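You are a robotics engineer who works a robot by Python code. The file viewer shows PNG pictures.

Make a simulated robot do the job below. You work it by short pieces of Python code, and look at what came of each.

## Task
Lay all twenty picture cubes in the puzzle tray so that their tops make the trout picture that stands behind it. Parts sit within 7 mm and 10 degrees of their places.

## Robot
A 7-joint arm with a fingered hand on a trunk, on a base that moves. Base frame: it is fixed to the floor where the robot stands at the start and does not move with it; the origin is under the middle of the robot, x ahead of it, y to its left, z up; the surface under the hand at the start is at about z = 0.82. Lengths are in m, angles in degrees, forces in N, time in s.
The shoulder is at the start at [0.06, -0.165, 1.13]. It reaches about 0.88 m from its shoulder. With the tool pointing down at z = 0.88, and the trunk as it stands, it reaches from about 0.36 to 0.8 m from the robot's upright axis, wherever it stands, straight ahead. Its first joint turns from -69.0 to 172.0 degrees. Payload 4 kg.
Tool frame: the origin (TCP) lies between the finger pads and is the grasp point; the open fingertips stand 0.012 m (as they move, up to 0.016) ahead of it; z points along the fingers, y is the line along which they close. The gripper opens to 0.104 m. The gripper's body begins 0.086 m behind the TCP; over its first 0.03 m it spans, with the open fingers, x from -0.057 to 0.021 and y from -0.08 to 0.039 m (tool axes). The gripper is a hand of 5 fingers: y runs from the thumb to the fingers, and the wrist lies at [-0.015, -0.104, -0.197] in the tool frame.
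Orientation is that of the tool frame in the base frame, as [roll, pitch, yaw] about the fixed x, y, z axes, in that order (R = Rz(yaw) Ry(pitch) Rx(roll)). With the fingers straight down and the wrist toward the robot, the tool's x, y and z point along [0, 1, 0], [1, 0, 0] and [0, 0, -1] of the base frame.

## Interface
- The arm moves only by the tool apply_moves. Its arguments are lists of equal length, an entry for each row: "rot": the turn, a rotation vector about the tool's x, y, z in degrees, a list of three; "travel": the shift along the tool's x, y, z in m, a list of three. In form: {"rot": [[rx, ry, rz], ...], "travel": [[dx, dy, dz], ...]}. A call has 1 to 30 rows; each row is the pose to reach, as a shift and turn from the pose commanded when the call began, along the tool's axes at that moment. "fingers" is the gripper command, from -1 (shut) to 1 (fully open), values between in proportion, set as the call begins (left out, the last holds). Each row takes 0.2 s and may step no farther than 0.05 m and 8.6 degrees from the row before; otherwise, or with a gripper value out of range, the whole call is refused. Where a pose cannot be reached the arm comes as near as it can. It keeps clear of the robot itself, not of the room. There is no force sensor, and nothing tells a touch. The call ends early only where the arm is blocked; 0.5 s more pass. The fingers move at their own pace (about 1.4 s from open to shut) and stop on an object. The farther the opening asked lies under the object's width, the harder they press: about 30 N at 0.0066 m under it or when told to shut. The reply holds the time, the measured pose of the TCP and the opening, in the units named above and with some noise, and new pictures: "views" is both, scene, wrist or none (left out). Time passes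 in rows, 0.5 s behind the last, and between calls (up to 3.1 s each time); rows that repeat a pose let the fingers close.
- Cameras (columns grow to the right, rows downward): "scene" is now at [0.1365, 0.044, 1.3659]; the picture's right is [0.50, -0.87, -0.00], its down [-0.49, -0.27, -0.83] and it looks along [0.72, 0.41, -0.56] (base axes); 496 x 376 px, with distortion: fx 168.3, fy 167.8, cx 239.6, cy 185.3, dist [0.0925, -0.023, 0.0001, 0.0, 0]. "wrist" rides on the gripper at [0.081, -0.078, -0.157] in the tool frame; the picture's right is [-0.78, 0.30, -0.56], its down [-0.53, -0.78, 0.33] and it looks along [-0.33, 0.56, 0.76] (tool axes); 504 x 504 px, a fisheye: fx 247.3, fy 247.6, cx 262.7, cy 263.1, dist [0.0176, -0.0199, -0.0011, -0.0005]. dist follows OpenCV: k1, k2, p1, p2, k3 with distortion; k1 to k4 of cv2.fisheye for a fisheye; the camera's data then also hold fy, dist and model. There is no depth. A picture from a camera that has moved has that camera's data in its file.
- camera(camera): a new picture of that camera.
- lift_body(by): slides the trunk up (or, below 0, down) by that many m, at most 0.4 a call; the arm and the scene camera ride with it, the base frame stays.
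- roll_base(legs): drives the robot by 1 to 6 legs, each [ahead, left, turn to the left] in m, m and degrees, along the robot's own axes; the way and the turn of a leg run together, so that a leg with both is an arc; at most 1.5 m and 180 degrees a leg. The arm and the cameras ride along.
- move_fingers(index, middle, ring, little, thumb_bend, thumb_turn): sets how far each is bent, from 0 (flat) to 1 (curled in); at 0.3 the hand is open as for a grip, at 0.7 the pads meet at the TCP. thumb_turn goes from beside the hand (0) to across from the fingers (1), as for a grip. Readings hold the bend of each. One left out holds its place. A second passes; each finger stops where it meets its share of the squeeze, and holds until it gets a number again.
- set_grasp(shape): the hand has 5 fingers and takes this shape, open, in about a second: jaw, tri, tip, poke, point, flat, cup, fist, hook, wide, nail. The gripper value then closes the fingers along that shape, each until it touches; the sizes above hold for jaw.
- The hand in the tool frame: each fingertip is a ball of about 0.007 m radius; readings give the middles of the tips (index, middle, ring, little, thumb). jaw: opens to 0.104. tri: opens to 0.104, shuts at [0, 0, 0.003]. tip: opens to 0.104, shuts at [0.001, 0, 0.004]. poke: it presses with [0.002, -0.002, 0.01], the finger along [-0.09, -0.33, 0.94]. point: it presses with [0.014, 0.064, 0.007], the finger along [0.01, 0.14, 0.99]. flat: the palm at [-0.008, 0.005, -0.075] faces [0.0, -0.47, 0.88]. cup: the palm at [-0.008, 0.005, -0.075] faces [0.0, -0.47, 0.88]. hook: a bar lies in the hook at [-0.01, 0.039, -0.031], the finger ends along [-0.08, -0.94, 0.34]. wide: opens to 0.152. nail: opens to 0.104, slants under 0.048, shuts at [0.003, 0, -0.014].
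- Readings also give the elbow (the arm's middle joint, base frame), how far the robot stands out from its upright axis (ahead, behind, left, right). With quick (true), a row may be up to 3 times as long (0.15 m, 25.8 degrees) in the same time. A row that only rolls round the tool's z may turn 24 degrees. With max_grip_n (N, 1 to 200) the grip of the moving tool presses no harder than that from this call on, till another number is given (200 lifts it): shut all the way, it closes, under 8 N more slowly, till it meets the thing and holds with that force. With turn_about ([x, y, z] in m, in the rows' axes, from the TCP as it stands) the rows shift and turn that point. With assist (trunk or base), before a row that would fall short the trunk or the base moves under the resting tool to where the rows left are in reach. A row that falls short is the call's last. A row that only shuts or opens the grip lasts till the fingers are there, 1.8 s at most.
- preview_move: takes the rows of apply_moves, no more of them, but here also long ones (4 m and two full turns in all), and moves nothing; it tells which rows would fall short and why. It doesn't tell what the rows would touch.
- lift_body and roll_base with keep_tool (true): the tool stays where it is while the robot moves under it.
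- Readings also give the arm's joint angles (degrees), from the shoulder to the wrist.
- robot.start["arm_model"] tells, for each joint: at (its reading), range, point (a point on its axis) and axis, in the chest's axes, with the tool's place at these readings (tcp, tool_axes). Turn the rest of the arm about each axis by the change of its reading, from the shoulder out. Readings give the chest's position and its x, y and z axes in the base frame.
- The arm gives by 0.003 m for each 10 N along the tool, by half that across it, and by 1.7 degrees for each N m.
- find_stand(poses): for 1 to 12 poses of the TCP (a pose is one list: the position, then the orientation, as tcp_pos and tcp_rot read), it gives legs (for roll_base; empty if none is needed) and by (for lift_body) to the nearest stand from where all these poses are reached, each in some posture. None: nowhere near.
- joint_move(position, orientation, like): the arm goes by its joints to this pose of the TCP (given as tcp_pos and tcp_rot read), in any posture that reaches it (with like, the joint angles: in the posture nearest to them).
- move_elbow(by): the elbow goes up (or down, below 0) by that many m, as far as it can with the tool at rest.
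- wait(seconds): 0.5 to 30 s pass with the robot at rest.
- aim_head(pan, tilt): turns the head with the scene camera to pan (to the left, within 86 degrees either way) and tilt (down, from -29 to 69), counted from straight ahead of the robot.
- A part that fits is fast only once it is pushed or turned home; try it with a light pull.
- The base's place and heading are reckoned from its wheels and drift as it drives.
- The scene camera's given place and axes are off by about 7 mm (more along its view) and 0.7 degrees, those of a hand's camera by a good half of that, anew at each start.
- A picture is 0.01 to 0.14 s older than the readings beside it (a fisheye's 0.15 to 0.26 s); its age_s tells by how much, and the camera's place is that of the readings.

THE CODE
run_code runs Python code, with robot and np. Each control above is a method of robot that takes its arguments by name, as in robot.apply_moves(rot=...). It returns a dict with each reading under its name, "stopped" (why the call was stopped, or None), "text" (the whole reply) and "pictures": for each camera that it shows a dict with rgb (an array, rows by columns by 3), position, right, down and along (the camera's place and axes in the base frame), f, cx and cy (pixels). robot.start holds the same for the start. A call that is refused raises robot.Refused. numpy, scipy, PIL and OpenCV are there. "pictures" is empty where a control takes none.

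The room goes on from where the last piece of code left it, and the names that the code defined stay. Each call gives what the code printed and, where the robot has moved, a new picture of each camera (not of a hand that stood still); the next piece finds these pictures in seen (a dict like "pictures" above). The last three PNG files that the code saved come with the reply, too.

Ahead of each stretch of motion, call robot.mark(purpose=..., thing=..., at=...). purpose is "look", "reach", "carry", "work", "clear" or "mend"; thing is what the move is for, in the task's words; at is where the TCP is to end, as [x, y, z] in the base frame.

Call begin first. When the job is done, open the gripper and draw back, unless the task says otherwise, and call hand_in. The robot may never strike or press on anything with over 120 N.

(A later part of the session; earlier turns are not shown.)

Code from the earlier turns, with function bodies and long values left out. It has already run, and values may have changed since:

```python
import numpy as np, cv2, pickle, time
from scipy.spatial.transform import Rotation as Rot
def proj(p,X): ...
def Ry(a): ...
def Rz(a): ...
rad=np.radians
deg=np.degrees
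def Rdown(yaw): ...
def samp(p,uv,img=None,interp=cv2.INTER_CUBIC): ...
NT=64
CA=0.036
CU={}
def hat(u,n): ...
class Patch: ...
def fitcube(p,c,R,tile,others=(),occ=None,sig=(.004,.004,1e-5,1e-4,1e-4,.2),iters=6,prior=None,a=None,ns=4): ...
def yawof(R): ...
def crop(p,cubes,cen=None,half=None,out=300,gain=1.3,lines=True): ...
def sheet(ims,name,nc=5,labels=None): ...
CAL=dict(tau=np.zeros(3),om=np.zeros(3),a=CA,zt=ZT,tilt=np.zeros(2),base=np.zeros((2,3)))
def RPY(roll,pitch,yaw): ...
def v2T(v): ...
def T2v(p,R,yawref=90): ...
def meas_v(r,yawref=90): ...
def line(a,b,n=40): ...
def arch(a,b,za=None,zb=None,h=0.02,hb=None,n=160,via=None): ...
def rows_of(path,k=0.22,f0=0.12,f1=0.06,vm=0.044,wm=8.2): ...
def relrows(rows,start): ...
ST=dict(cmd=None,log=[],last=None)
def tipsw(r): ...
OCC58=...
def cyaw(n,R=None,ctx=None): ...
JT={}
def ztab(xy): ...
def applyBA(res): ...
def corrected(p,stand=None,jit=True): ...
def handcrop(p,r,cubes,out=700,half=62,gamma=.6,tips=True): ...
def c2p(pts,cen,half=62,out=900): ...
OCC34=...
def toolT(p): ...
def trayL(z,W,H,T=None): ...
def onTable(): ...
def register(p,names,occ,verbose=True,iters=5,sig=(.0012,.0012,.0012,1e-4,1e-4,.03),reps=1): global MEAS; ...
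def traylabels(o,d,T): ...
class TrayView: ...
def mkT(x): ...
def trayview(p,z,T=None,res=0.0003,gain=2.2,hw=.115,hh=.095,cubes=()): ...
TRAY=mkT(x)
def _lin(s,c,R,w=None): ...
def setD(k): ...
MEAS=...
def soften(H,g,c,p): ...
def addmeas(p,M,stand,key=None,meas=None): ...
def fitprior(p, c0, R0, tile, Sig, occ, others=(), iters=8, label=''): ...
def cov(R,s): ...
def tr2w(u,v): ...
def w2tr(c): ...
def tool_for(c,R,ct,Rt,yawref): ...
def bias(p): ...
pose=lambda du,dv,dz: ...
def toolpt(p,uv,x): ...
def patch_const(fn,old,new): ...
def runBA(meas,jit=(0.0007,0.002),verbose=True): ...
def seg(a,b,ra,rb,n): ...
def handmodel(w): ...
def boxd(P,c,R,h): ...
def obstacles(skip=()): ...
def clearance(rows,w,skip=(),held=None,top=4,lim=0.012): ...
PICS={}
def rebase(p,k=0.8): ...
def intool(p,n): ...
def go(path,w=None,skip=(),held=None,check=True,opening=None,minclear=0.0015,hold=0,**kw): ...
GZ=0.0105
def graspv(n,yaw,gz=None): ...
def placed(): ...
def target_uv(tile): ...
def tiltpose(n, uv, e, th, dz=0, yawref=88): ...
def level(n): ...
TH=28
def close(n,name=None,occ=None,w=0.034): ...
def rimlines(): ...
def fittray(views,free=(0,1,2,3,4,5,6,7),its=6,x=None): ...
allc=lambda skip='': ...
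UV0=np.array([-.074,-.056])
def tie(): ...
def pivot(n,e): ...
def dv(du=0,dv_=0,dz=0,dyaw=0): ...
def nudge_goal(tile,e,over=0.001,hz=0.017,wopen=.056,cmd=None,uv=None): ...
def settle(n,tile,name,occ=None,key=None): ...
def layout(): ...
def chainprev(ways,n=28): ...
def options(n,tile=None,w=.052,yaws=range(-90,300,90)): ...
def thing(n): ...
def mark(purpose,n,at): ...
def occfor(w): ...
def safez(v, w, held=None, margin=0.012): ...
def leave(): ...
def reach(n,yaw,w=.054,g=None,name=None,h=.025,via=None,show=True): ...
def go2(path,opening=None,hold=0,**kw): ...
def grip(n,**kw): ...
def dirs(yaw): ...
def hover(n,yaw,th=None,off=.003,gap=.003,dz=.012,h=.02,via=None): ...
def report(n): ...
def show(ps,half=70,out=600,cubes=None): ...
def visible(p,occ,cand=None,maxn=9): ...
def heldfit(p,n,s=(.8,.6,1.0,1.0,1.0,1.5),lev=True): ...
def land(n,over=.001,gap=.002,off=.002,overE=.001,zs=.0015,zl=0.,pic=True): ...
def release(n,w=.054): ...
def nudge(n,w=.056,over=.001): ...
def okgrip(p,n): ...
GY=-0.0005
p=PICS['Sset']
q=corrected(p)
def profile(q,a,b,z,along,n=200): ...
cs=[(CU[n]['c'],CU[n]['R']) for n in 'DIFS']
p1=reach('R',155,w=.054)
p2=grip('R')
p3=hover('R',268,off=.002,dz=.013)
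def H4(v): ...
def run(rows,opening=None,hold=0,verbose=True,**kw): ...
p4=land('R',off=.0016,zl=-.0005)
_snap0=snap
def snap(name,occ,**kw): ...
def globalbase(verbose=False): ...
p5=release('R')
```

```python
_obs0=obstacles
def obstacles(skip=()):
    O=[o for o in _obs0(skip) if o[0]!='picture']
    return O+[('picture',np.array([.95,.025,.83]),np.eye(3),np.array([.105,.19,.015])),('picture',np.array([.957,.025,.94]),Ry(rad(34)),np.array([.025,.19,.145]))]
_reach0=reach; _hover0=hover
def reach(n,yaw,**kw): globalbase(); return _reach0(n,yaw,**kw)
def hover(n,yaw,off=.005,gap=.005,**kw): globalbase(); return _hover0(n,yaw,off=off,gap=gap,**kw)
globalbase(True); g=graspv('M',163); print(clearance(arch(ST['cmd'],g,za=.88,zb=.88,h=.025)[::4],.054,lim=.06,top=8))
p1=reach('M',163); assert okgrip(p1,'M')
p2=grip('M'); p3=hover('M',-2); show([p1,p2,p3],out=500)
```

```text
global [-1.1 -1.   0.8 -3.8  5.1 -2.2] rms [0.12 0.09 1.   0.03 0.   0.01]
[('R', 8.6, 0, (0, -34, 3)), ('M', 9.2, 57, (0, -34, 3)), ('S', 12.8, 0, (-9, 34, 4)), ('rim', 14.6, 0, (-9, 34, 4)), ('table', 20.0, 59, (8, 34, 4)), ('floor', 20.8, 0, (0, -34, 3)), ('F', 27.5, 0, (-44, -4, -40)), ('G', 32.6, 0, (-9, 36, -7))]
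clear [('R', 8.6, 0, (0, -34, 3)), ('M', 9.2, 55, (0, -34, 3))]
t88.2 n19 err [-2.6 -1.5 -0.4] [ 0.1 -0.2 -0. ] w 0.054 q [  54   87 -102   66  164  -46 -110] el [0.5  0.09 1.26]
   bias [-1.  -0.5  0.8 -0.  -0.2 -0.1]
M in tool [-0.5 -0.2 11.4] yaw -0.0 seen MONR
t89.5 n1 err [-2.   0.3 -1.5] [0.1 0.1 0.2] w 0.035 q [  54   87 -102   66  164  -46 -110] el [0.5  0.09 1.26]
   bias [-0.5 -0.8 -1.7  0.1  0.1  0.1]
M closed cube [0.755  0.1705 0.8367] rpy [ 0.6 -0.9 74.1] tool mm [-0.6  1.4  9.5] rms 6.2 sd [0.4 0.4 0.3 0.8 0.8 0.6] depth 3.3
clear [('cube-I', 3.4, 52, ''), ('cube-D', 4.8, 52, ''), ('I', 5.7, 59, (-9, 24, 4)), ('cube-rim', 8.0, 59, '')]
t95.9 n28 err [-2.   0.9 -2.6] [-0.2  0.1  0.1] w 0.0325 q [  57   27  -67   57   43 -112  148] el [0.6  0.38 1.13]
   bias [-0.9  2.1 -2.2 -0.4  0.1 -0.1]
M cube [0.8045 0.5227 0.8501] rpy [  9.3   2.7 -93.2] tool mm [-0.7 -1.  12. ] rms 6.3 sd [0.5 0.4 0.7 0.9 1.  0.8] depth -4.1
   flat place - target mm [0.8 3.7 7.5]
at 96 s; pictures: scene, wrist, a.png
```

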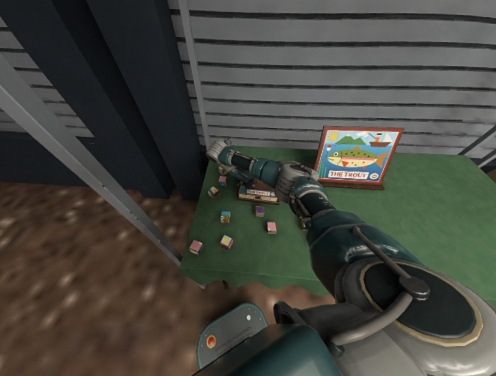

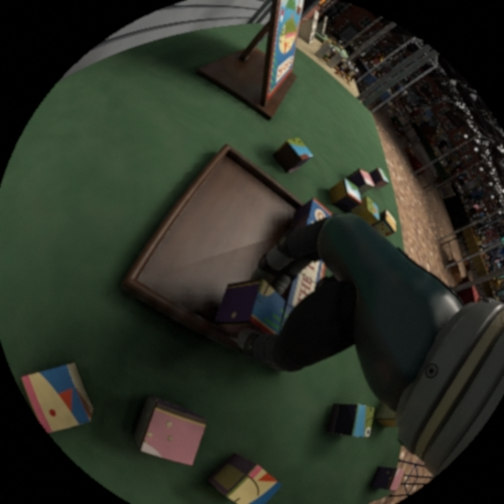

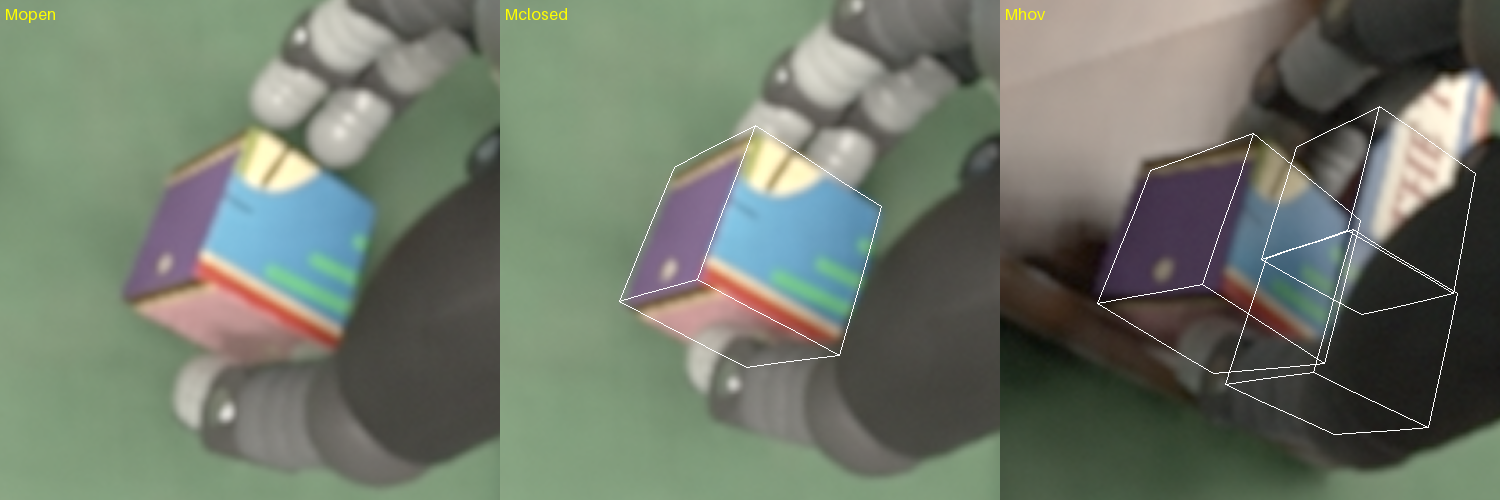

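```python
p=PICS['Mhov']; q=corrected(p); P_,R_=toolT(p); fc=PICS['Mclosed']['fit']
WEDGE=0.4
best=[]
for a in (0,10,20,28):
    R0=Rot.from_rotvec(R_[:,1]*rad(-a)).as_matrix()@R_@fc['Rt']; c0=P_+R_@(Ry(rad(-a))@(fc['ct']-[0,0,.004])+[0,0,.004])
    f=fitcube(q,c0,R0,(2,0),occ=OCC34,sig=(.002,.001,.002,.15,.15,.08),iters=12); best.append(f)
    print(a,f['c'],Rot.from_matrix(f['R']).as_euler('xyz',degrees=True),R_.T@(f['c']-P_),f['rms'],f['cost'])
WEDGE=0.06
f=min(best,key=lambda f:f['cost']); print(p['r']['fingertips'],p['r']['bend'],PICS['Mclosed']['r']['fingertips'],PICS['Mclosed']['r']['bend'])
sheet([handcrop(p,p['r'],[(f['c'],f['R'])]+[(CU[n]['c'],CU[n]['R']) for n in 'IFSR'],out=750,half=85,gamma=.5),handcrop(p,p['r'],[],out=750,half=85,tips=False,gamma=.5)],'a.png')
```

```text
0 [0.8049 0.5206 0.847 ] [ 19.2175   1.2909 -90.8155] [-0.0002  0.0011  0.0151] 4.666628871632554 0.10771872711740395
10 [0.8061 0.5218 0.8487] [ 17.6177   2.9067 -90.9553] [ 0.0009 -0.0002  0.0134] 5.85264396203764 0.1695087194582062
20 [0.8038 0.5231 0.847 ] [  6.2848  16.0486 -91.6912] [-0.0014 -0.0013  0.015 ] 7.0774631290143795 0.24033043482572553
28 [0.8012 0.5245 0.8469] [-17.15    22.1561 -95.8723] [-0.0041 -0.0026  0.0152] 7.450783221488325 0.27340389677795046
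[[0.0088, 0.023, 0.0041], [-0.0083, 0.0244, 0.004], [-0.0257, -0.007, -0.0565], [-0.0365, -0.0078, -0.0629], [-0.0005, -0.0265, 0.0026]] [0.57, 0.57, 0.96, 0.97, 0.57, 1.0] [[0.0088, 0.023, 0.0041], [-0.0089, 0.0246, 0.0029], [-0.0248, -0.0072, -0.0579], [-0.0362, -0.0074, -0.0636], [-0.0003, -0.0232, 0.0018]] [0.58, 0.58, 0.97, 0.98, 0.56, 1.0]
at 96 s; pictures: a.png
```

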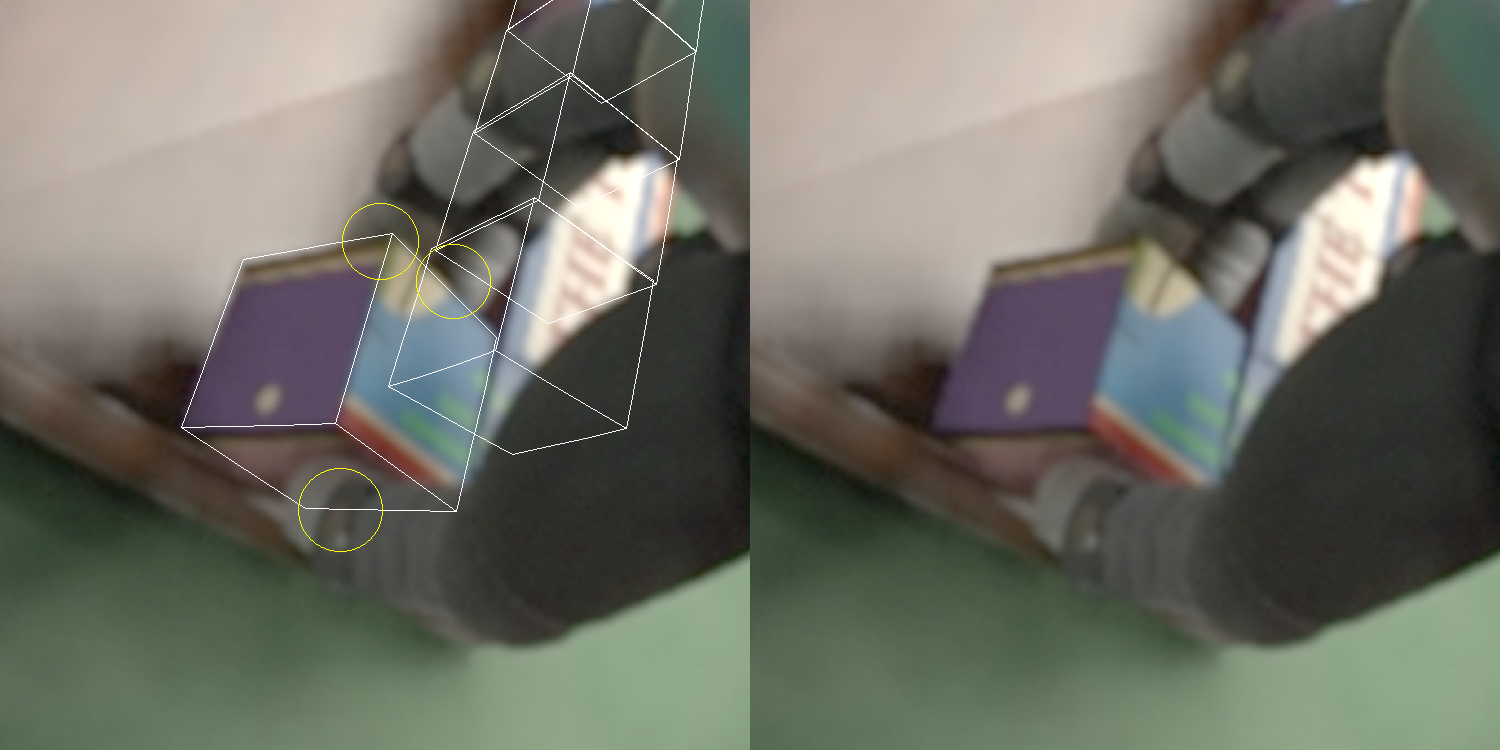

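```python
v=CU['M']; pv=f['c']+f['R']@np.array([0,-CA/2,-CA/2]); print(pv,w2tr(pv))
cf=np.r_[tr2w(w2tr(f['c'])[0],w2tr(pv)[1]+CA/2),TRAY['zf']+CA/2]
v.update(c=cf,R=Rz(rad(TRAY['yaw'])),held=False,key='M@0')
g=graspv('M',-2,gz=.0095); mark('mend','M',g); print((g-ST['cmd'])*1e3, clearance(line(ST['cmd'],g,8),.05))
r=run(rows_of(line(ST['cmd'],g),k=.05),opening=.05,hold=2); ST['w']=.05
p=snap('Mre',OCC58,skip='M',verbose=False); q=corrected(p)
f=fitcube(q,v['c'],v['R'],v['tile'],[(u['c'],u['R']) for m,u in CU.items() if m!='M'],occ=OCC58,sig=(.004,.004,.0005,.01,.01,.1),iters=10)
v.update(c=np.r_[f['c'][:2],cf[2]],R=Rz(rad(yawof(f['R'])))); print(w2tr(v['c'])-target_uv((2,0)),yawof(v['R']),f['rms'],intool(p,'M')[0]); show([p],out=800)
```

```text
[0.7938 0.5212 0.8241] [-0.0714 -0.0269]
[   6.6072   -1.9853   -9.835   353.0144  -58.025  1163.7163] [('I', 4.1, 0, (-9, 33, -1)), ('M', 6.3, 0, (-9, 32, 4)), ('rim', 9.9, 7, (0, -32, 3))]
t98.1 n5 err [-1.7 -0.9  2. ] [ 0.4 -0.2  0.1] w 0.0487 q [  57   27  -67   55   42 -109  146] el [0.6  0.38 1.13]
   bias [-0.9  0.1  1.3  0.3 -0.1 -0.2]
[0.0015 0.0126] -90.07949588820439 7.487392821042295 [ 0.0021 -0.0017  0.0108]
at 98 s; pictures: scene, wrist, a.png
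```

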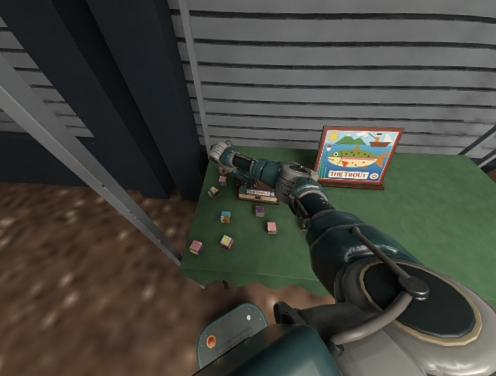

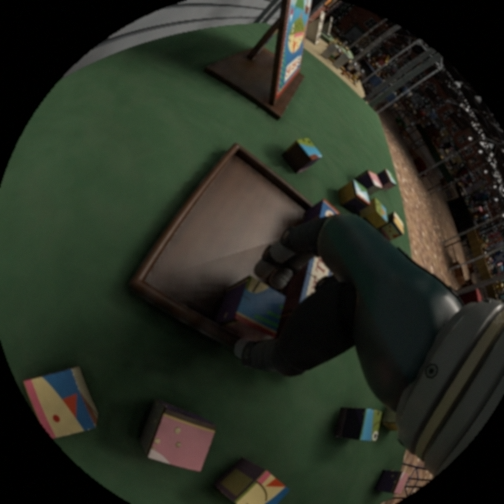

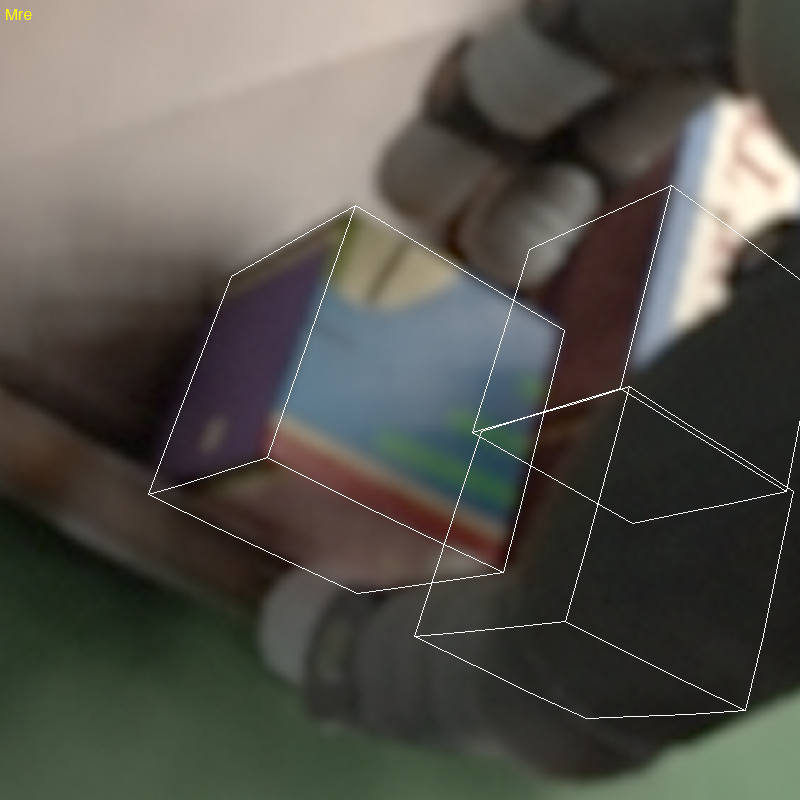

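```python
WG=0.0318
def close(n,name=None,occ=None,w=None):
    r=run([ST['cmd']],opening=w or WG,max_grip_n=12); v=CU[n]; v['held']=True
    p=snap(name or n+'closed',OCC34 if occ is None else occ,verbose=False)
    P_,R_=toolT(p); ct=R_.T@(v['c']-P_); ct[1]=GY; c0=P_+R_@ct; c0[2]=v['c'][2]
    f=fitprior(p,c0,v['R'],v['tile'],cov(np.eye(3),(2,2,.3,1,1,4)),p['occ'],label=n+' closed'); v.update(c=f['c'],R=f['R'],ct=f['ct'],Rt=f['Rt']); p['fit']=f
    print('   tips',np.round(np.array(r['fingertips'])[[0,1,4]]*1e3,1).tolist())
    return p
p2=grip('M',name='Mclosed2'); show([p,p2],out=700)
```

```text
t99.6 n1 err [-1.8 -1.   1.9] [ 0.4 -0.2 -0.1] w 0.0326 q [  56   27  -67   55   42 -109  146] el [0.6  0.38 1.13]
   bias [-0.  -1.1 -0.1  0.3 -0.2 -0.1]
M closed cube [0.8122 0.52   0.8428] rpy [  1.3   2.1 -91.2] tool mm [ 0.3 -1.3  9.4] rms 8.2 sd [0.6 0.5 0.3 0.8 0.9 1.3] depth -3.1
   tips [[7.8, 22.3, 3.6], [-8.6, 22.1, 2.8], [0.6, -22.9, 3.0]]
at 100 s; pictures: scene, wrist, a.png
```

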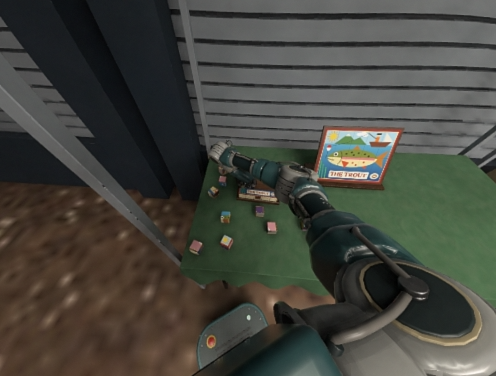

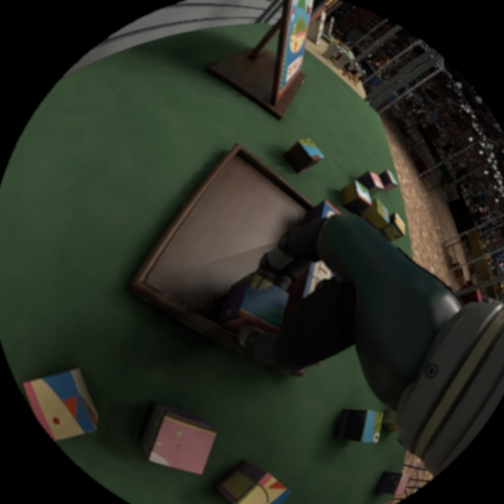

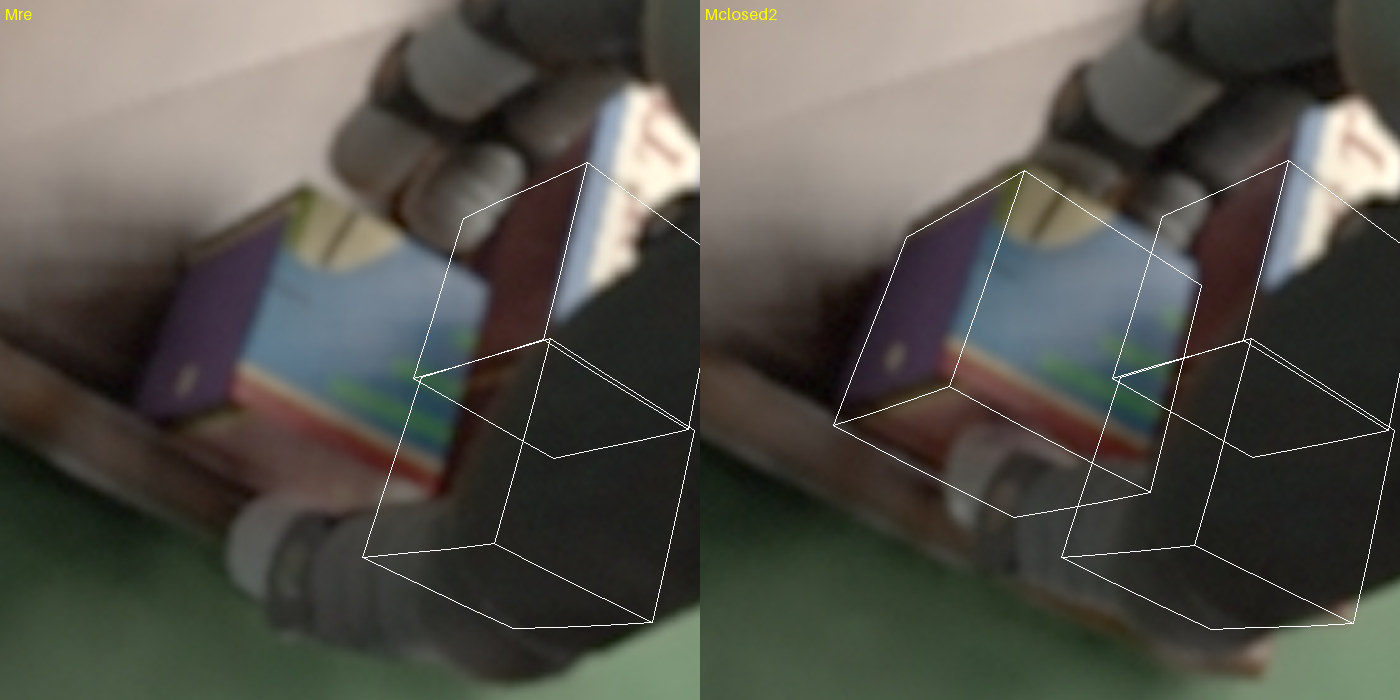

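```python
def _basis(s,c,R):
    B=[];tot=0;tex=None
    for i,U,V,al in s.geo(c,R):
        tot=tot+al
        if i==0 and s.tile:
            t=cv2.remap(s.T,(U*NT-.5).astype(np.float32),(V*NT-.5).astype(np.float32),cv2.INTER_LINEAR,borderMode=cv2.BORDER_REPLICATE)
            u,v=np.clip(U-.5,-.6,.6),np.clip(V-.5,-.6,.6); w=np.stack([al,al*u,al*v],-1); tex=(t[...,:,None]*w[...,None,:]/100)
            B.append(np.stack([al,al*u,al*v,al*u*u,al*u*v,al*v*v],-1) if s.size>35 else al[...,None])
        else: B.append((hat(U,s.ns)[...,:,None]*hat(V,s.ns)[...,None,:]).reshape(U.shape+(-1,))*al[...,None])
    B.append(s.BG*(1-np.clip(tot,0,1))[...,None])
    return np.concatenate(B,-1),tex
Patch.basis=_basis
def score(pt,c,R):
    B,tex=pt.basis(c,R); Bd=pt.down(B).astype(float); I=pt.I[pt.m].astype(float); Td=None if tex is None else pt.down(tex.reshape(tex.shape[:2]+(9,))).reshape(-1,3,3); r=[]
    for ch in range(3):
        A=Bd if Td is None else np.c_[Bd,Td[:,ch]]; r.append(A@np.linalg.solve(A.T@A+1e-4*np.eye(A.shape[1]),A.T@I[:,ch])-I[:,ch])
    return np.log1p((np.array(r)**2).mean(0)/64).mean()
def coarse(q,c,R,tile,occ,others=(),rng=.0045,st=.0015,yaws=(0,)):
    pt=Patch(q,c,R,tile,others,occ,pad=9)
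    if not pt.ok: return c,R
    u=c-q['position']; u/=np.linalg.norm(u); g=np.arange(-rng,rng+1e-6,st)
    S=[(score(pt,c+[a,b,0],Rz(rad(y))@R),a,b,y) for a in g for b in g for y in yaws if np.hypot(a,b)<=rng*1.15]; _,a,b,y=min(S)
    return c+[a,b,0],Rz(rad(y))@R
WHELD=0.2
def fitprior(p,c0,R0,tile,Sig,occ,others=(),iters=10,label=''):
    global WEDGE
    q=corrected(p); c1,R1=coarse(q,c0,R0,tile,occ,others); WEDGE=WHELD
    try: f=fitcube(q,c1,R1,tile,others=others,occ=occ,sig=(.003,.003,.003,.08,.08,.08),iters=iters)
    finally: WEDGE=.06
    c,R,H,g=f['lin']; H,g=soften(H,g,c,q); Pm=np.linalg.inv(Sig); e=np.r_[c-c0,Rot.from_matrix(R@R0.T).as_rotvec()]
    d=-np.linalg.solve(H+Pm,g+Pm@e); f['cfree']=f['c']; f['Rfree']=f['R']; f['c']=c+d[:3]; f['R']=Rot.from_rotvec(d[3:]).as_matrix()@R
    P_,R_=toolT(p); f['ct']=R_.T@(f['c']-P_); f['Rt']=R_.T@f['R']; f['dev']=deg(Rot.from_matrix(R_.T@f['Rfree']@R0.T@R_).as_rotvec())
    print(label,np.round(f['c'],4),'tool mm',np.round(f['ct']*1e3,1),'free turn',np.round(f['dev'],1),'rms %.1f'%f['rms'],'depth %.1f'%(1e3*np.linalg.norm(f['cfree']-q['position'])-1e3*np.linalg.norm(f['c']-q['position'])))
    return f
def refit(p,n):
    v=CU[n]; f=fitprior(p,v['c'],v['R'],v['tile'],cov(np.eye(3),(3,3,.3,1,1,4)),p['occ'],label=n); v.update(c=f['c'],R=f['R'],ct=f['ct'],Rt=f['Rt']); p['fit']=f
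t0=time.time(); CU['M']['R']=Rz(rad(-91)); refit(p2,'M'); print(time.time()-t0,w2tr(CU['M']['c'])-target_uv((2,0)),yawof(CU['M']['R'])); show([p2],out=700)
```

```text
M [0.8141 0.5186 0.8428] tool mm [ 2.3 -0.   9.3] free turn [ 3.4 -0.2  1.1] rms 4.5 depth -2.5
2.0744762420654297 [0.0043 0.0137] -91.97415112410118
at 100 s; pictures: a.png
```

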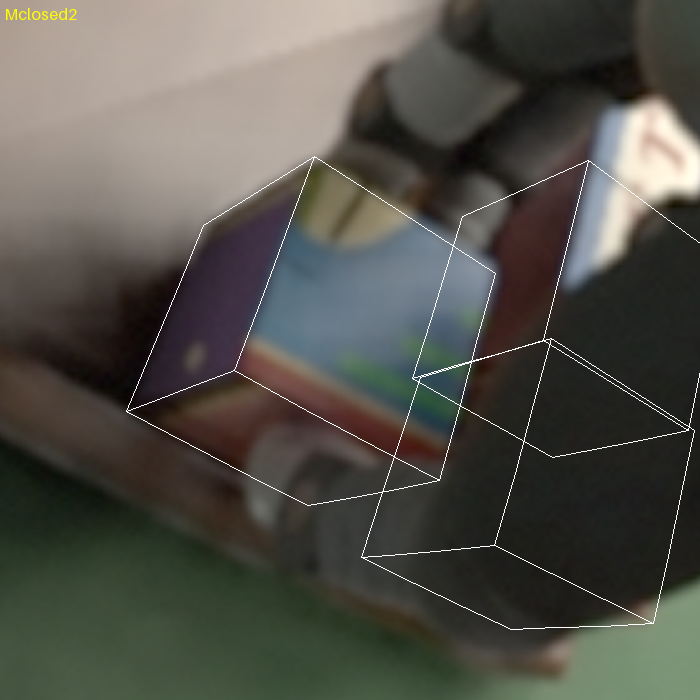

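```python
rebase(p2,1.); v=CU['M']; level('M'); e,sl=v['e'],v['sl']; uv=target_uv((2,0)); T=lambda a,b,dz:tiltpose('M',uv-e*a-sl*b,e,0,dz=dz,yawref=-2)
c0=ST['cmd'].copy(); a1=c0+[0,0,.003,0,0,0]; a3=T(-.001,-.0007,.002); a4=T(-.001,-.0007,-.0005); mark('carry','M',a4)
r=run(np.r_[[a1],line(a1,a3,4)[1:],[a4]])
p4=snap('Mdown',OCC34,verbose=False); tie(); heldfit(p4,'M',s=(1.5,1,1.5,1,1,1.5)); report('M'); show([p4],out=700)
```

```text
t101.1 n5 err [-0.8 -0.4  2.3] [-0.1 -0.2  0.2] w 0.0343 q [  56   27  -67   58   42 -111  149] el [0.6  0.37 1.12]
   bias [ 0.  -0.8  1.2 -0.3 -0.1  0.1]
M [0.8008 0.5242 0.8429] tool mm [ 3.1 -0.6  9.8] free turn [ 4.1  0.9 -1.1] rms 4.0 depth -1.6
   flat place - target mm [-0.6  0.5  0.3]
at 101 s; pictures: scene, wrist, a.png
```

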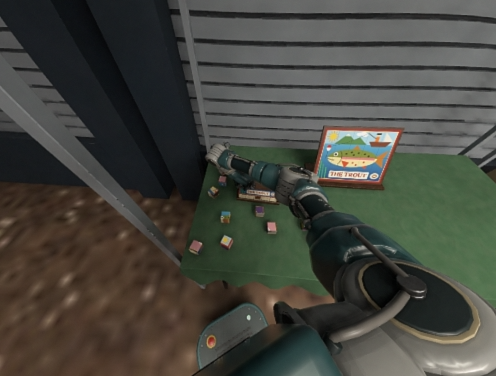

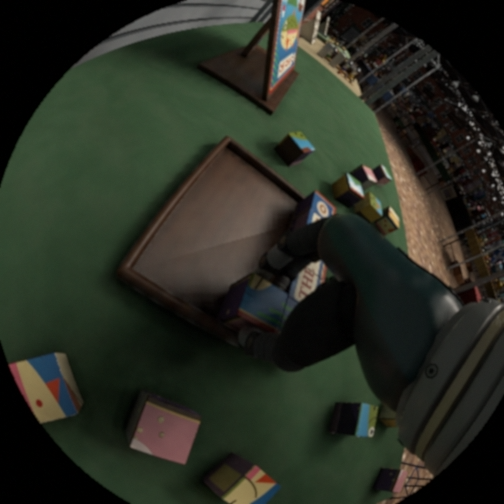

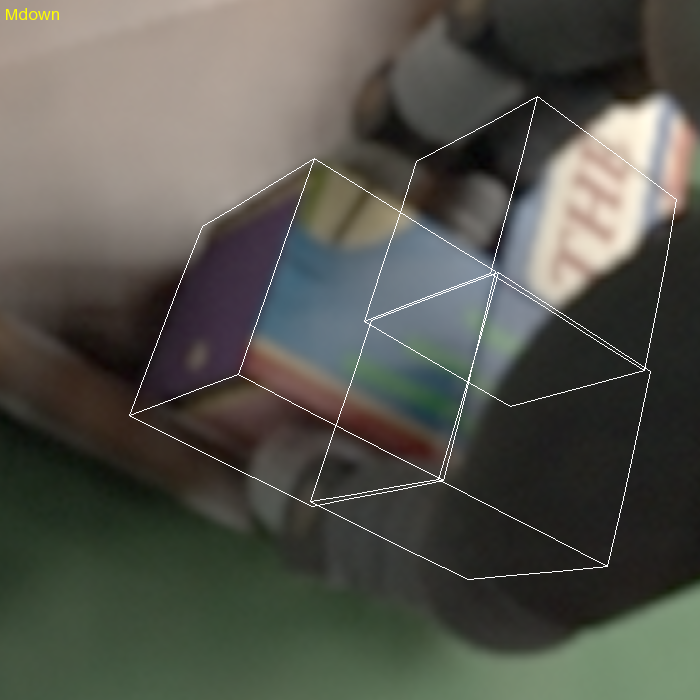

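```python
def settle(n,tile,name,occ=None,key=None):
    v=CU[n]; uv=target_uv(tile); v.update(c=np.r_[tr2w(*uv),TRAY['zf']+CA/2],R=Rz(rad(TRAY['yaw'])),Rb=np.eye(3),key=key or n+'@1',held=True)
    occ=OCC58 if occ is None else occ; p=snap(name,occ,reg=False)
    others=[x for x in visible(p,occ)]; register(p,others,occ,iters=4,verbose=False); v['held']=False; q=corrected(p); ot=[(u['c'],u['R']) for m,u in CU.items() if m!=n]
    c1,R1=coarse(q,v['c'],v['R'],v['tile'],occ,[],rng=.004,st=.002)
    f=fitcube(q,c1,R1,v['tile'],ot,occ=occ,sig=(.004,.004,.0005,.01,.01,.1),iters=8)
    if f is not None: v.update(c=np.r_[f['c'][:2],v['c'][2]],R=Rz(rad(yawof(f['R']))))
    p['M']=register(p,others+[n],occ,iters=4,verbose=False); tie()
    print('   bias',np.round(bias(p)*[1e3,1e3,1e3,1,1,1],1),'rms',f and round(f['rms'],1),'vis',f and round(f['vis'],2),'seen',''.join(p['M'])); layout(); return p
p5=release('M',w=.052); ST['back']=np.array([0,.002]); show([p5]); options('C')
```

```text
t102.8 n1 err [-1.9 -0.3  2.2] [-0.1  0.   0.3] w 0.0531 q [  56   27  -67   58   42 -111  149] el [0.6  0.38 1.12]
   bias [-0.3  0.1 -0.2 -0.2  0.   0.2] rms 4.3 vis 0.91 seen CELNOM
   M -0.4  0.6 -0.8 |                  |                  |                  |                 
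   D -0.0 -0.0 -0.2 | I -0.6  1.4  0.4 | F -0.5  0.7 -0.3 | S -0.5 -0.0 -0.0 | R  0.2 -0.4 -0.3
C pick -31 place -2 tilt 28 [] | would fall short: row 13, 14, 15 (row 13: the arm is stretched; short by 0.018 m and 1.0 degrees; another posture of the arm reaches the last pose; with assist the robot looks for a place from which the rows are in reach)
C pick 59 place 88 tilt 28 [('B', 11.7, 0, (9, 37, -13))] | every row is in reach
C pick 149 place 178 tilt 28 [] | every row is in reach
C pick 239 place 268 tilt 28 [] | would fall short: row 19, 20, 21, 22, 23, 24, 25, 26, 27, 28 (row 19: joint 4 at its end (1 is at the shoulder); short by 0.008 m and 2.0 degrees; no clear posture reaches the last pose from here; it does with the base 0.2 m ahead and 0.0 to the left; with ass
at 103 s; pictures: scene, wrist, a.png
```

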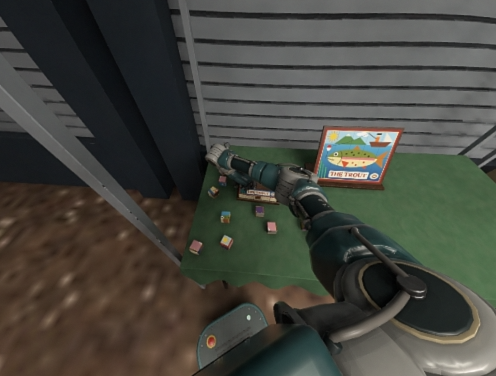

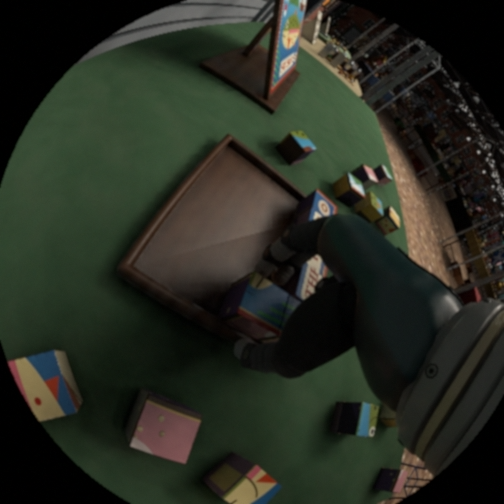

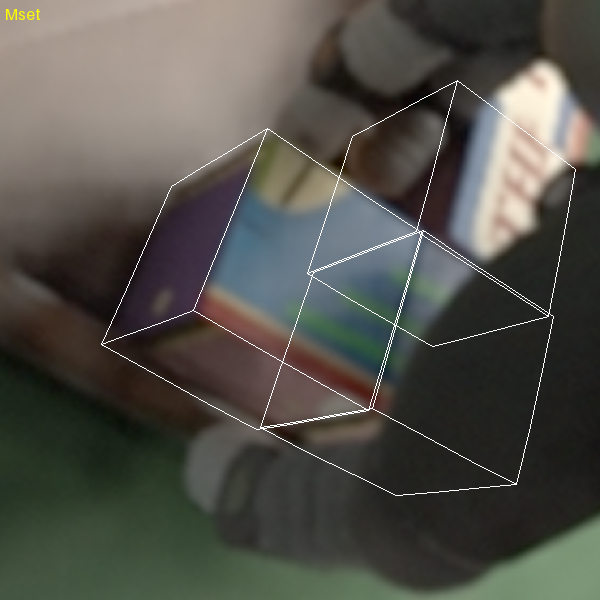

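```python
p1=reach('C',59); assert okgrip(p1,'C')
p2=grip('C'); p3=hover('C',88); show([p1,p2,p3],out=500)
```

```text
clear [('I', -1.1, 0, (-9, 35, -1)), ('C', 9.2, 55, (0, -34, 3)), ('M', 9.4, 0, (8, 34, 4)), ('D', 10.8, 0, (-9, 34, 4))]
Traceback (most recent call last):
  File "code62", line 2, in <module>
    p1=reach('C',59); assert okgrip(p1,'C')
  File "code55", line 7, in reach
    def reach(n,yaw,**kw): globalbase(); return _reach0(n,yaw,**kw)
                                                ~~~~~~~^^^^^^^^^^^^
  File "code44", line 21, in reach
    if any(c[1]<1.5 for c in cl): raise RuntimeError('too close')
                                  ^^^^^^^^^^^^^^^^^^^^^^^^^^^^^^^
RuntimeError: too close
at 103 s; pictures: none, as the robot has not moved
```

```python
ST['back']=np.array([0,.0055])
p1=reach('C',59); assert okgrip(p1,'C')
p2=grip('C'); p3=hover('C',88); show([p1,p2,p3],out=500)
```

```text
clear [('I', 2.4, 0, (-9, 35, -1)), ('C', 9.2, 55, (0, -34, 3)), ('M', 9.3, 0, (8, 34, 4)), ('B', 11.8, 57, (9, 37, -13))]
t106.1 n14 err [-1.8 -0.1 -0.2] [0.1 0.2 0.1] w 0.0518 q [ 59  24 -83  75  30 -93 117] el [0.6  0.4  1.13]
   bias [-1.4  0.5  0.3  0.2  0.2  0.3]
C in tool [ 0.4  1.  10.9] yaw 0.3 seen CEA
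t107.6 n1 err [-0.5 -0.7 -0.2] [-0.   0.  -0.1] w 0.0314 q [ 59  24 -83  75  30 -93 117] el [0.6  0.4  1.13]
   bias [ 0.  -0.1 -1.4  0.  -0.  -0. ]
C closed [0.7618 0.6628 0.8367] tool mm [0.3 0.8 9.4] free turn [-0.9 -0.2 -1.2] rms 2.6 depth 1.1
   tips [[7.8, 23.3, 4.3], [-8.2, 22.9, 3.2], [-0.1, -23.2, 3.1]]
clear [('cube-M', 4.6, 54, ''), ('cube-I', 8.9, 58, ''), ('cube-F', 9.7, 58, ''), ('cube-D', 11.4, 58, '')]
t110.7 n13 err [-0.3  0.   1.7] [-0.1 -0.1 -0.2] w 0.0332 q [ 58  51 -74  73  66 -71  56] el [0.6  0.24 1.18]
   bias [-0.   0.   0.9 -0.2 -0.2 -0.1]
C [0.8146 0.4825 0.8613] tool mm [ 0.2 -0.1 10.4] free turn [ 0.3 -0.6  0.2] rms 3.2 depth -0.4
   flat place - target mm [ 5.1  4.1 11.6]
at 111 s; pictures: scene, wrist, a.png
```

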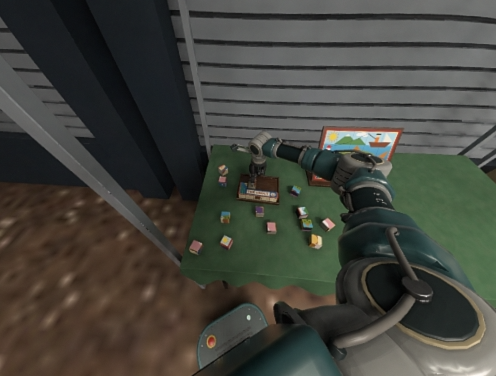

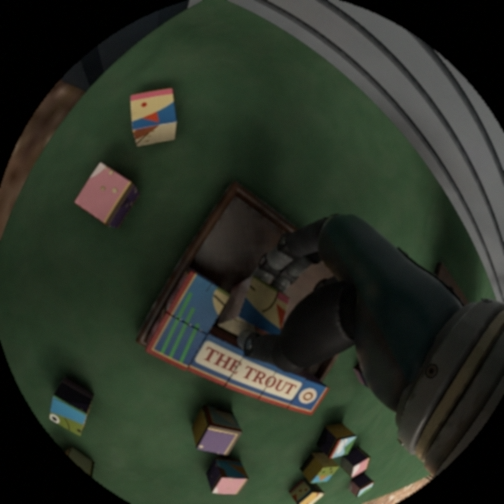

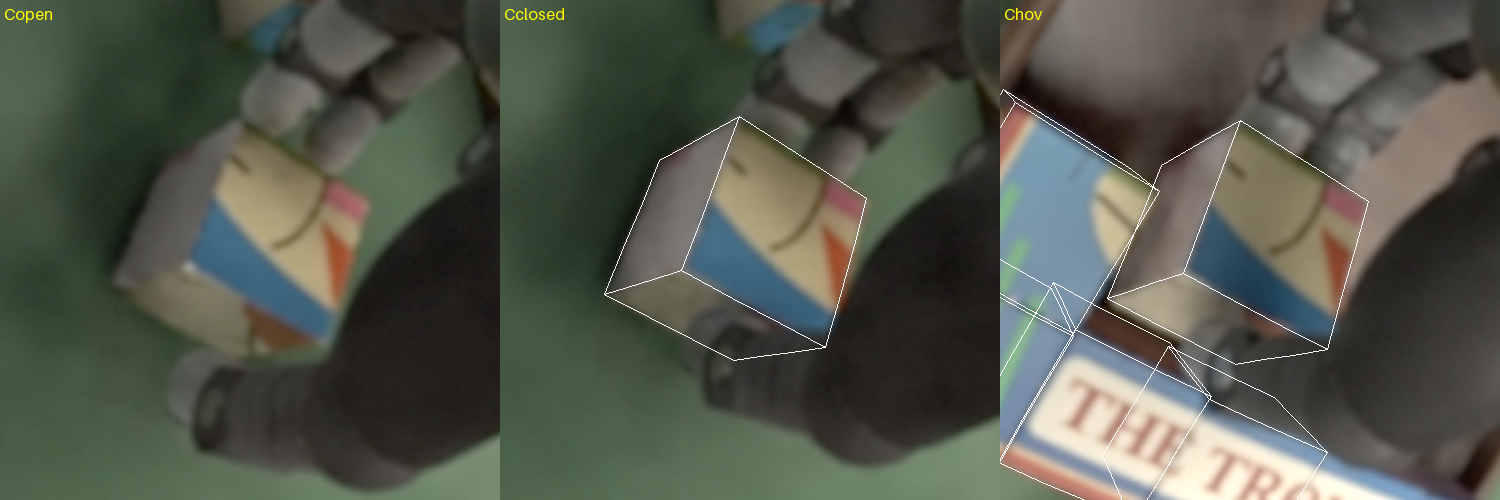

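```python
p4=land('C',zl=-.0003); d_=(pivot('C',CU['C']['e'])-np.r_[target_uv((2,1)),0]); show([p4])
assert -.0015<d_[0]<.0012 and .0005<d_[1]<.005 and d_[2]<.003
p5=nudge('C'); show([p4,p5],out=700)
```

```text
t112.2 n5 err [-1.3 -0.6 -1.1] [-0.1 -0.1 -0.3] w 0.0326 q [ 58  50 -74  71  65 -70  57] el [0.6  0.25 1.17]
   bias [-0.3 -0.7 -0.6 -0.1 -0.1 -0.1]
C [0.8128 0.4872 0.8488] tool mm [-0.5  0.2 10.3] free turn [-1.1  1.2 -0.8] rms 3.7 depth 1.8
   flat place - target mm [ 0.4  2.2 -1. ]
nudge [-22.8   1.    3.9] [('I', 4.4, 0, (0, -35, 3)), ('M', 5.2, 19, (8, 35, 4)), ('floor', 5.7, 0, (8, 35, 4))]
t115.2 n8 err [-0.9 -0.  -0.2] [0.5 0.1 0.2] w 0.0553 q [ 58  52 -76  78  65 -70  61] el [0.6  0.24 1.18]
   bias [ 0.4  0.6 -0.9  0.3  0.   0.3] rms 3.0 vis 0.61 seen MDAEGHNC
   M  0.0  1.1 -0.3 | C  0.3  1.5  0.0 |                  |                  |                 
   D -0.0 -0.0 -0.2 | I  0.3  1.5  0.0 | F  0.5  0.6  0.2 | S  0.6  0.3  0.2 | R  1.0 -0.2 -0.1
at 115 s; pictures: scene, wrist, a.png
```

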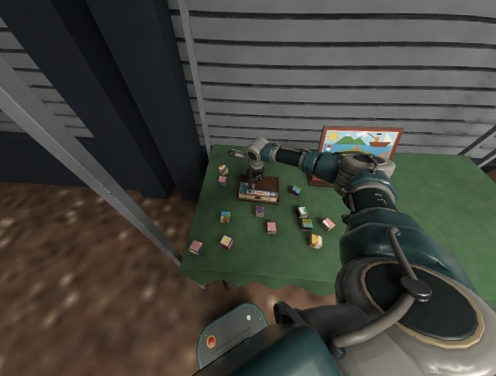

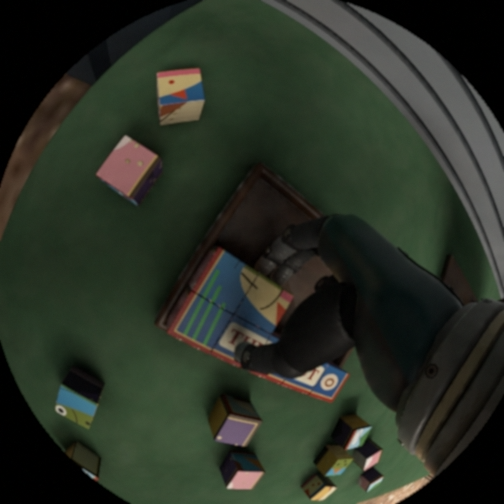

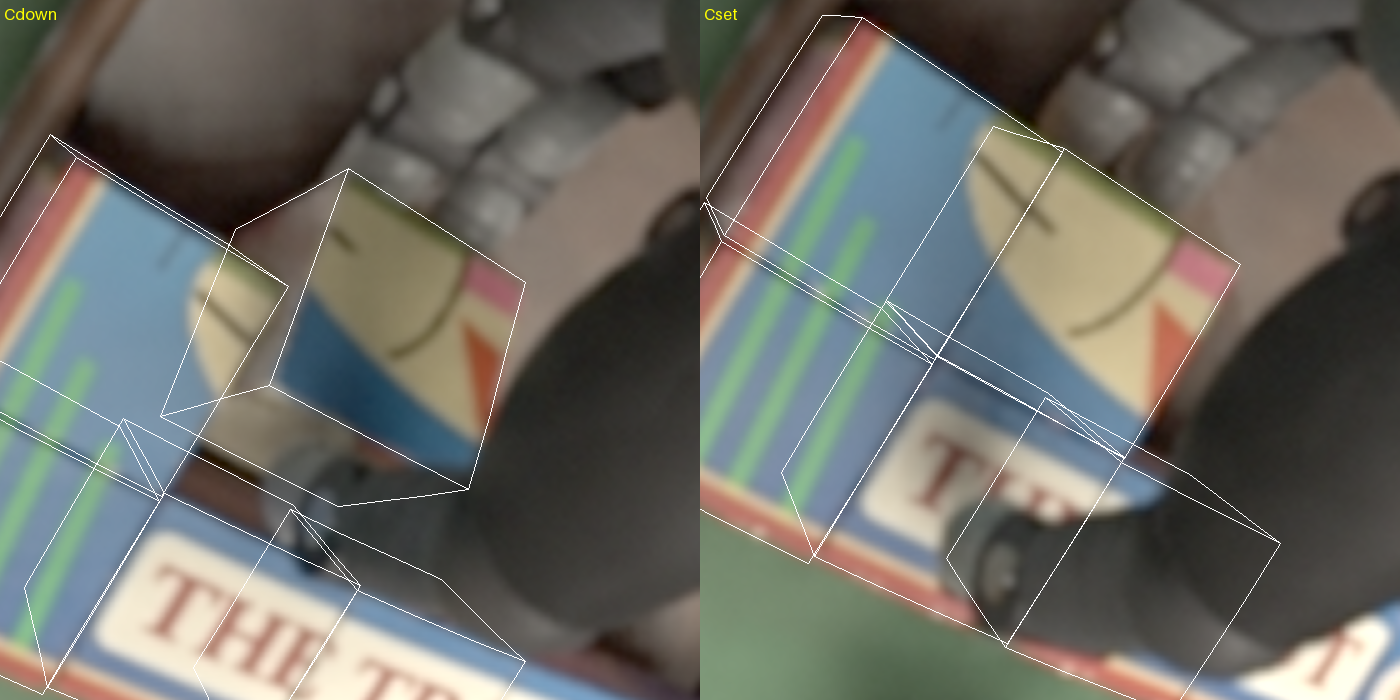

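```python
PA=0.036
def prune(keep=5):
    global MEAS
    order={n:i for i,n in enumerate(PICS)}; out=[]; by={}
    for m in MEAS:
        if '@' in m['n'] and m['n']!='D@1': by.setdefault(m['n'],[]).append(m)
        else: out.append(m)
    for L in by.values(): out+=sorted(L,key=lambda m:order.get(m['pid'],-1))[-keep:]
    MEAS=out
def flipv(n,yaw,pitch):
    v=CU[n]; y=cyaw(n); y=y+90*np.round((yaw-y)/90); R=RPY(180,pitch,y)
    assert (-R[:,2])@v['R'][:,2]>.5, 'must lean to the trout side'
    return np.r_[v['c']-R@[0,GY,GZ],180,pitch,y]
def flipplan(n,yaw,pitch,xy,yaw2,ctRt=None):
    v=CU[n]; g=flipv(n,yaw,pitch) if ctRt is None else None
    if ctRt is None: P_,R_=v2T(g); ct,Rt=R_.T@(v['c']-P_),R_.T@v['R']
    else: ct,Rt=ctRt
    p2_=pitch-90*np.sign(pitch); Rc=RPY(180,p2_,yaw2)@Rt; assert Rc[2,2]>.98; Rc=Rz(rad(yawof(Rc))); c=np.r_[xy,ztab(xy)+CA/2]
    s=tool_for(c,Rc,ct,Rt,yaw2); Rg=Rdown(yaw2); rg=np.r_[c-Rg@[0,GY,GZ],180,0,yaw2]
    return g,s,rg,c,Rc,(ct,Rt)
def flipcheck(n,yaw,pitch,xy,yaw2,plyaw,w=.05):
    g,s,rg,c,Rc,held=flipplan(n,yaw,pitch,xy,yaw2); v=CU[n]; keep=dict(v)
    print(n,np.round(g,3),'\n pick',clearance(line(g+[0,0,.04,0,0,0],g,8),w,lim=.02,top=5),'\n set',clearance(line(s,rg,8),.054,skip=n,lim=.02,top=5))
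    P_,R_=v2T(rg); v['ct']=R_.T@(c-P_); v['Rt']=R_.T@Rc; r_,c_=v['tile']; e,sl=dirs(plyaw); th=TH if (c_>0 if e[0] else r_<3) else 0
    t=tiltpose(n,UV0+[c_*PA,(3-r_)*PA],e,th,yawref=plyaw); print(' place',np.round(t,3),chainprev([g,s,rg,t])[:300]); v.clear(); v.update(keep)
prune()
flipcheck('Q',78,45,(.555,.235),70,-2)
flipcheck('Q',78,45,(.60,.50),30,-2)
```

```text
Q [  0.573   0.237   0.845 180.     45.     78.494] 
 pick [('O', -5.0, 7, (9, 36, -26)), ('Q', 7.2, 5, (0, -32, 3)), ('table', 9.4, 7, (8, 32, 4))] 
 set [('table', 9.2, 0, (-9, 34, 4)), ('O', 16.1, 7, (9, 37, -13))]
 place [  0.797   0.436   0.859 208.      0.     -2.45 ] every row is in reach
Q [  0.573   0.237   0.845 180.     45.     78.494] 
 pick [('O', -5.0, 7, (9, 36, -26)), ('Q', 7.2, 5, (0, -32, 3)), ('table', 9.4, 7, (8, 32, 4))] 
 set [('table', 9.3, 0, (-9, 34, 4)), ('J', 18.7, 0, (0, -41, -30))]
 place [  0.797   0.436   0.859 208.      0.     -2.45 ] every row is in reach
at 115 s; pictures: scene, wrist
```

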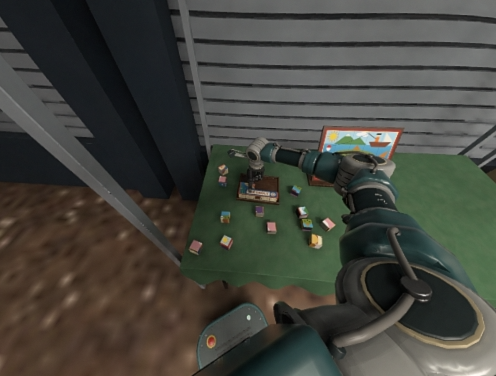

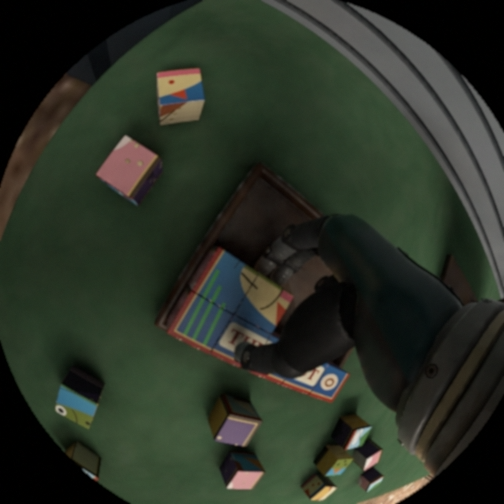

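```python
for pitch in (25,30,35,40):
    for w,dy,dz in ((.046,0,0),(.046,.002,.002)):
        g=flipv('Q',78,pitch); P_,R_=v2T(g); g[:3]+=-R_[:,1]*dy+[0,0,dz]
        print(pitch,w,dy,clearance(line(g+[0,0,.04,0,0,0],g,8),w,lim=.02,top=3), clearance([g],.032,skip='Q',lim=.02,top=1))
for pitch in (-45,-50,-55,-60): print(pitch,clearance([[.55,.24,CAL['zt']+.018+.0105*np.cos(rad(pitch)),180,pitch,70]],.034,skip='Q',lim=.03,top=1))
print(CU['Q']['c'],cyaw('Q'),CU['O']['c'],cyaw('O'),[ (m['pid']) for m in MEAS if m['cube']=='Q'])
p=PICS['Cset']; q=corrected(p); q2=corrected(PICS['Rset']); q3=corrected(PICS['Rclosed'])
sheet([crop(x,[(CU[n]['c'],CU[n]['R']) for n in 'QO'],out=450,gain=1.6,half=hh) for x,hh in((q,35),(q2,50),(q3,70))],'a.png')
```

```text
Traceback (most recent call last):
  File "code66", line 4, in <module>
    g=flipv('Q',78,pitch); P_,R_=v2T(g); g[:3]+=-R_[:,1]*dy+[0,0,dz]
  File "code65", line 13, in flipv
    assert (-R[:,2])@v['R'][:,2]>.5, 'must lean to the trout side'
           ^^^^^^^^^^^^^^^^^^^^^^^^
AssertionError: must lean to the trout side
at 115 s; pictures: none, as the robot has not moved
```

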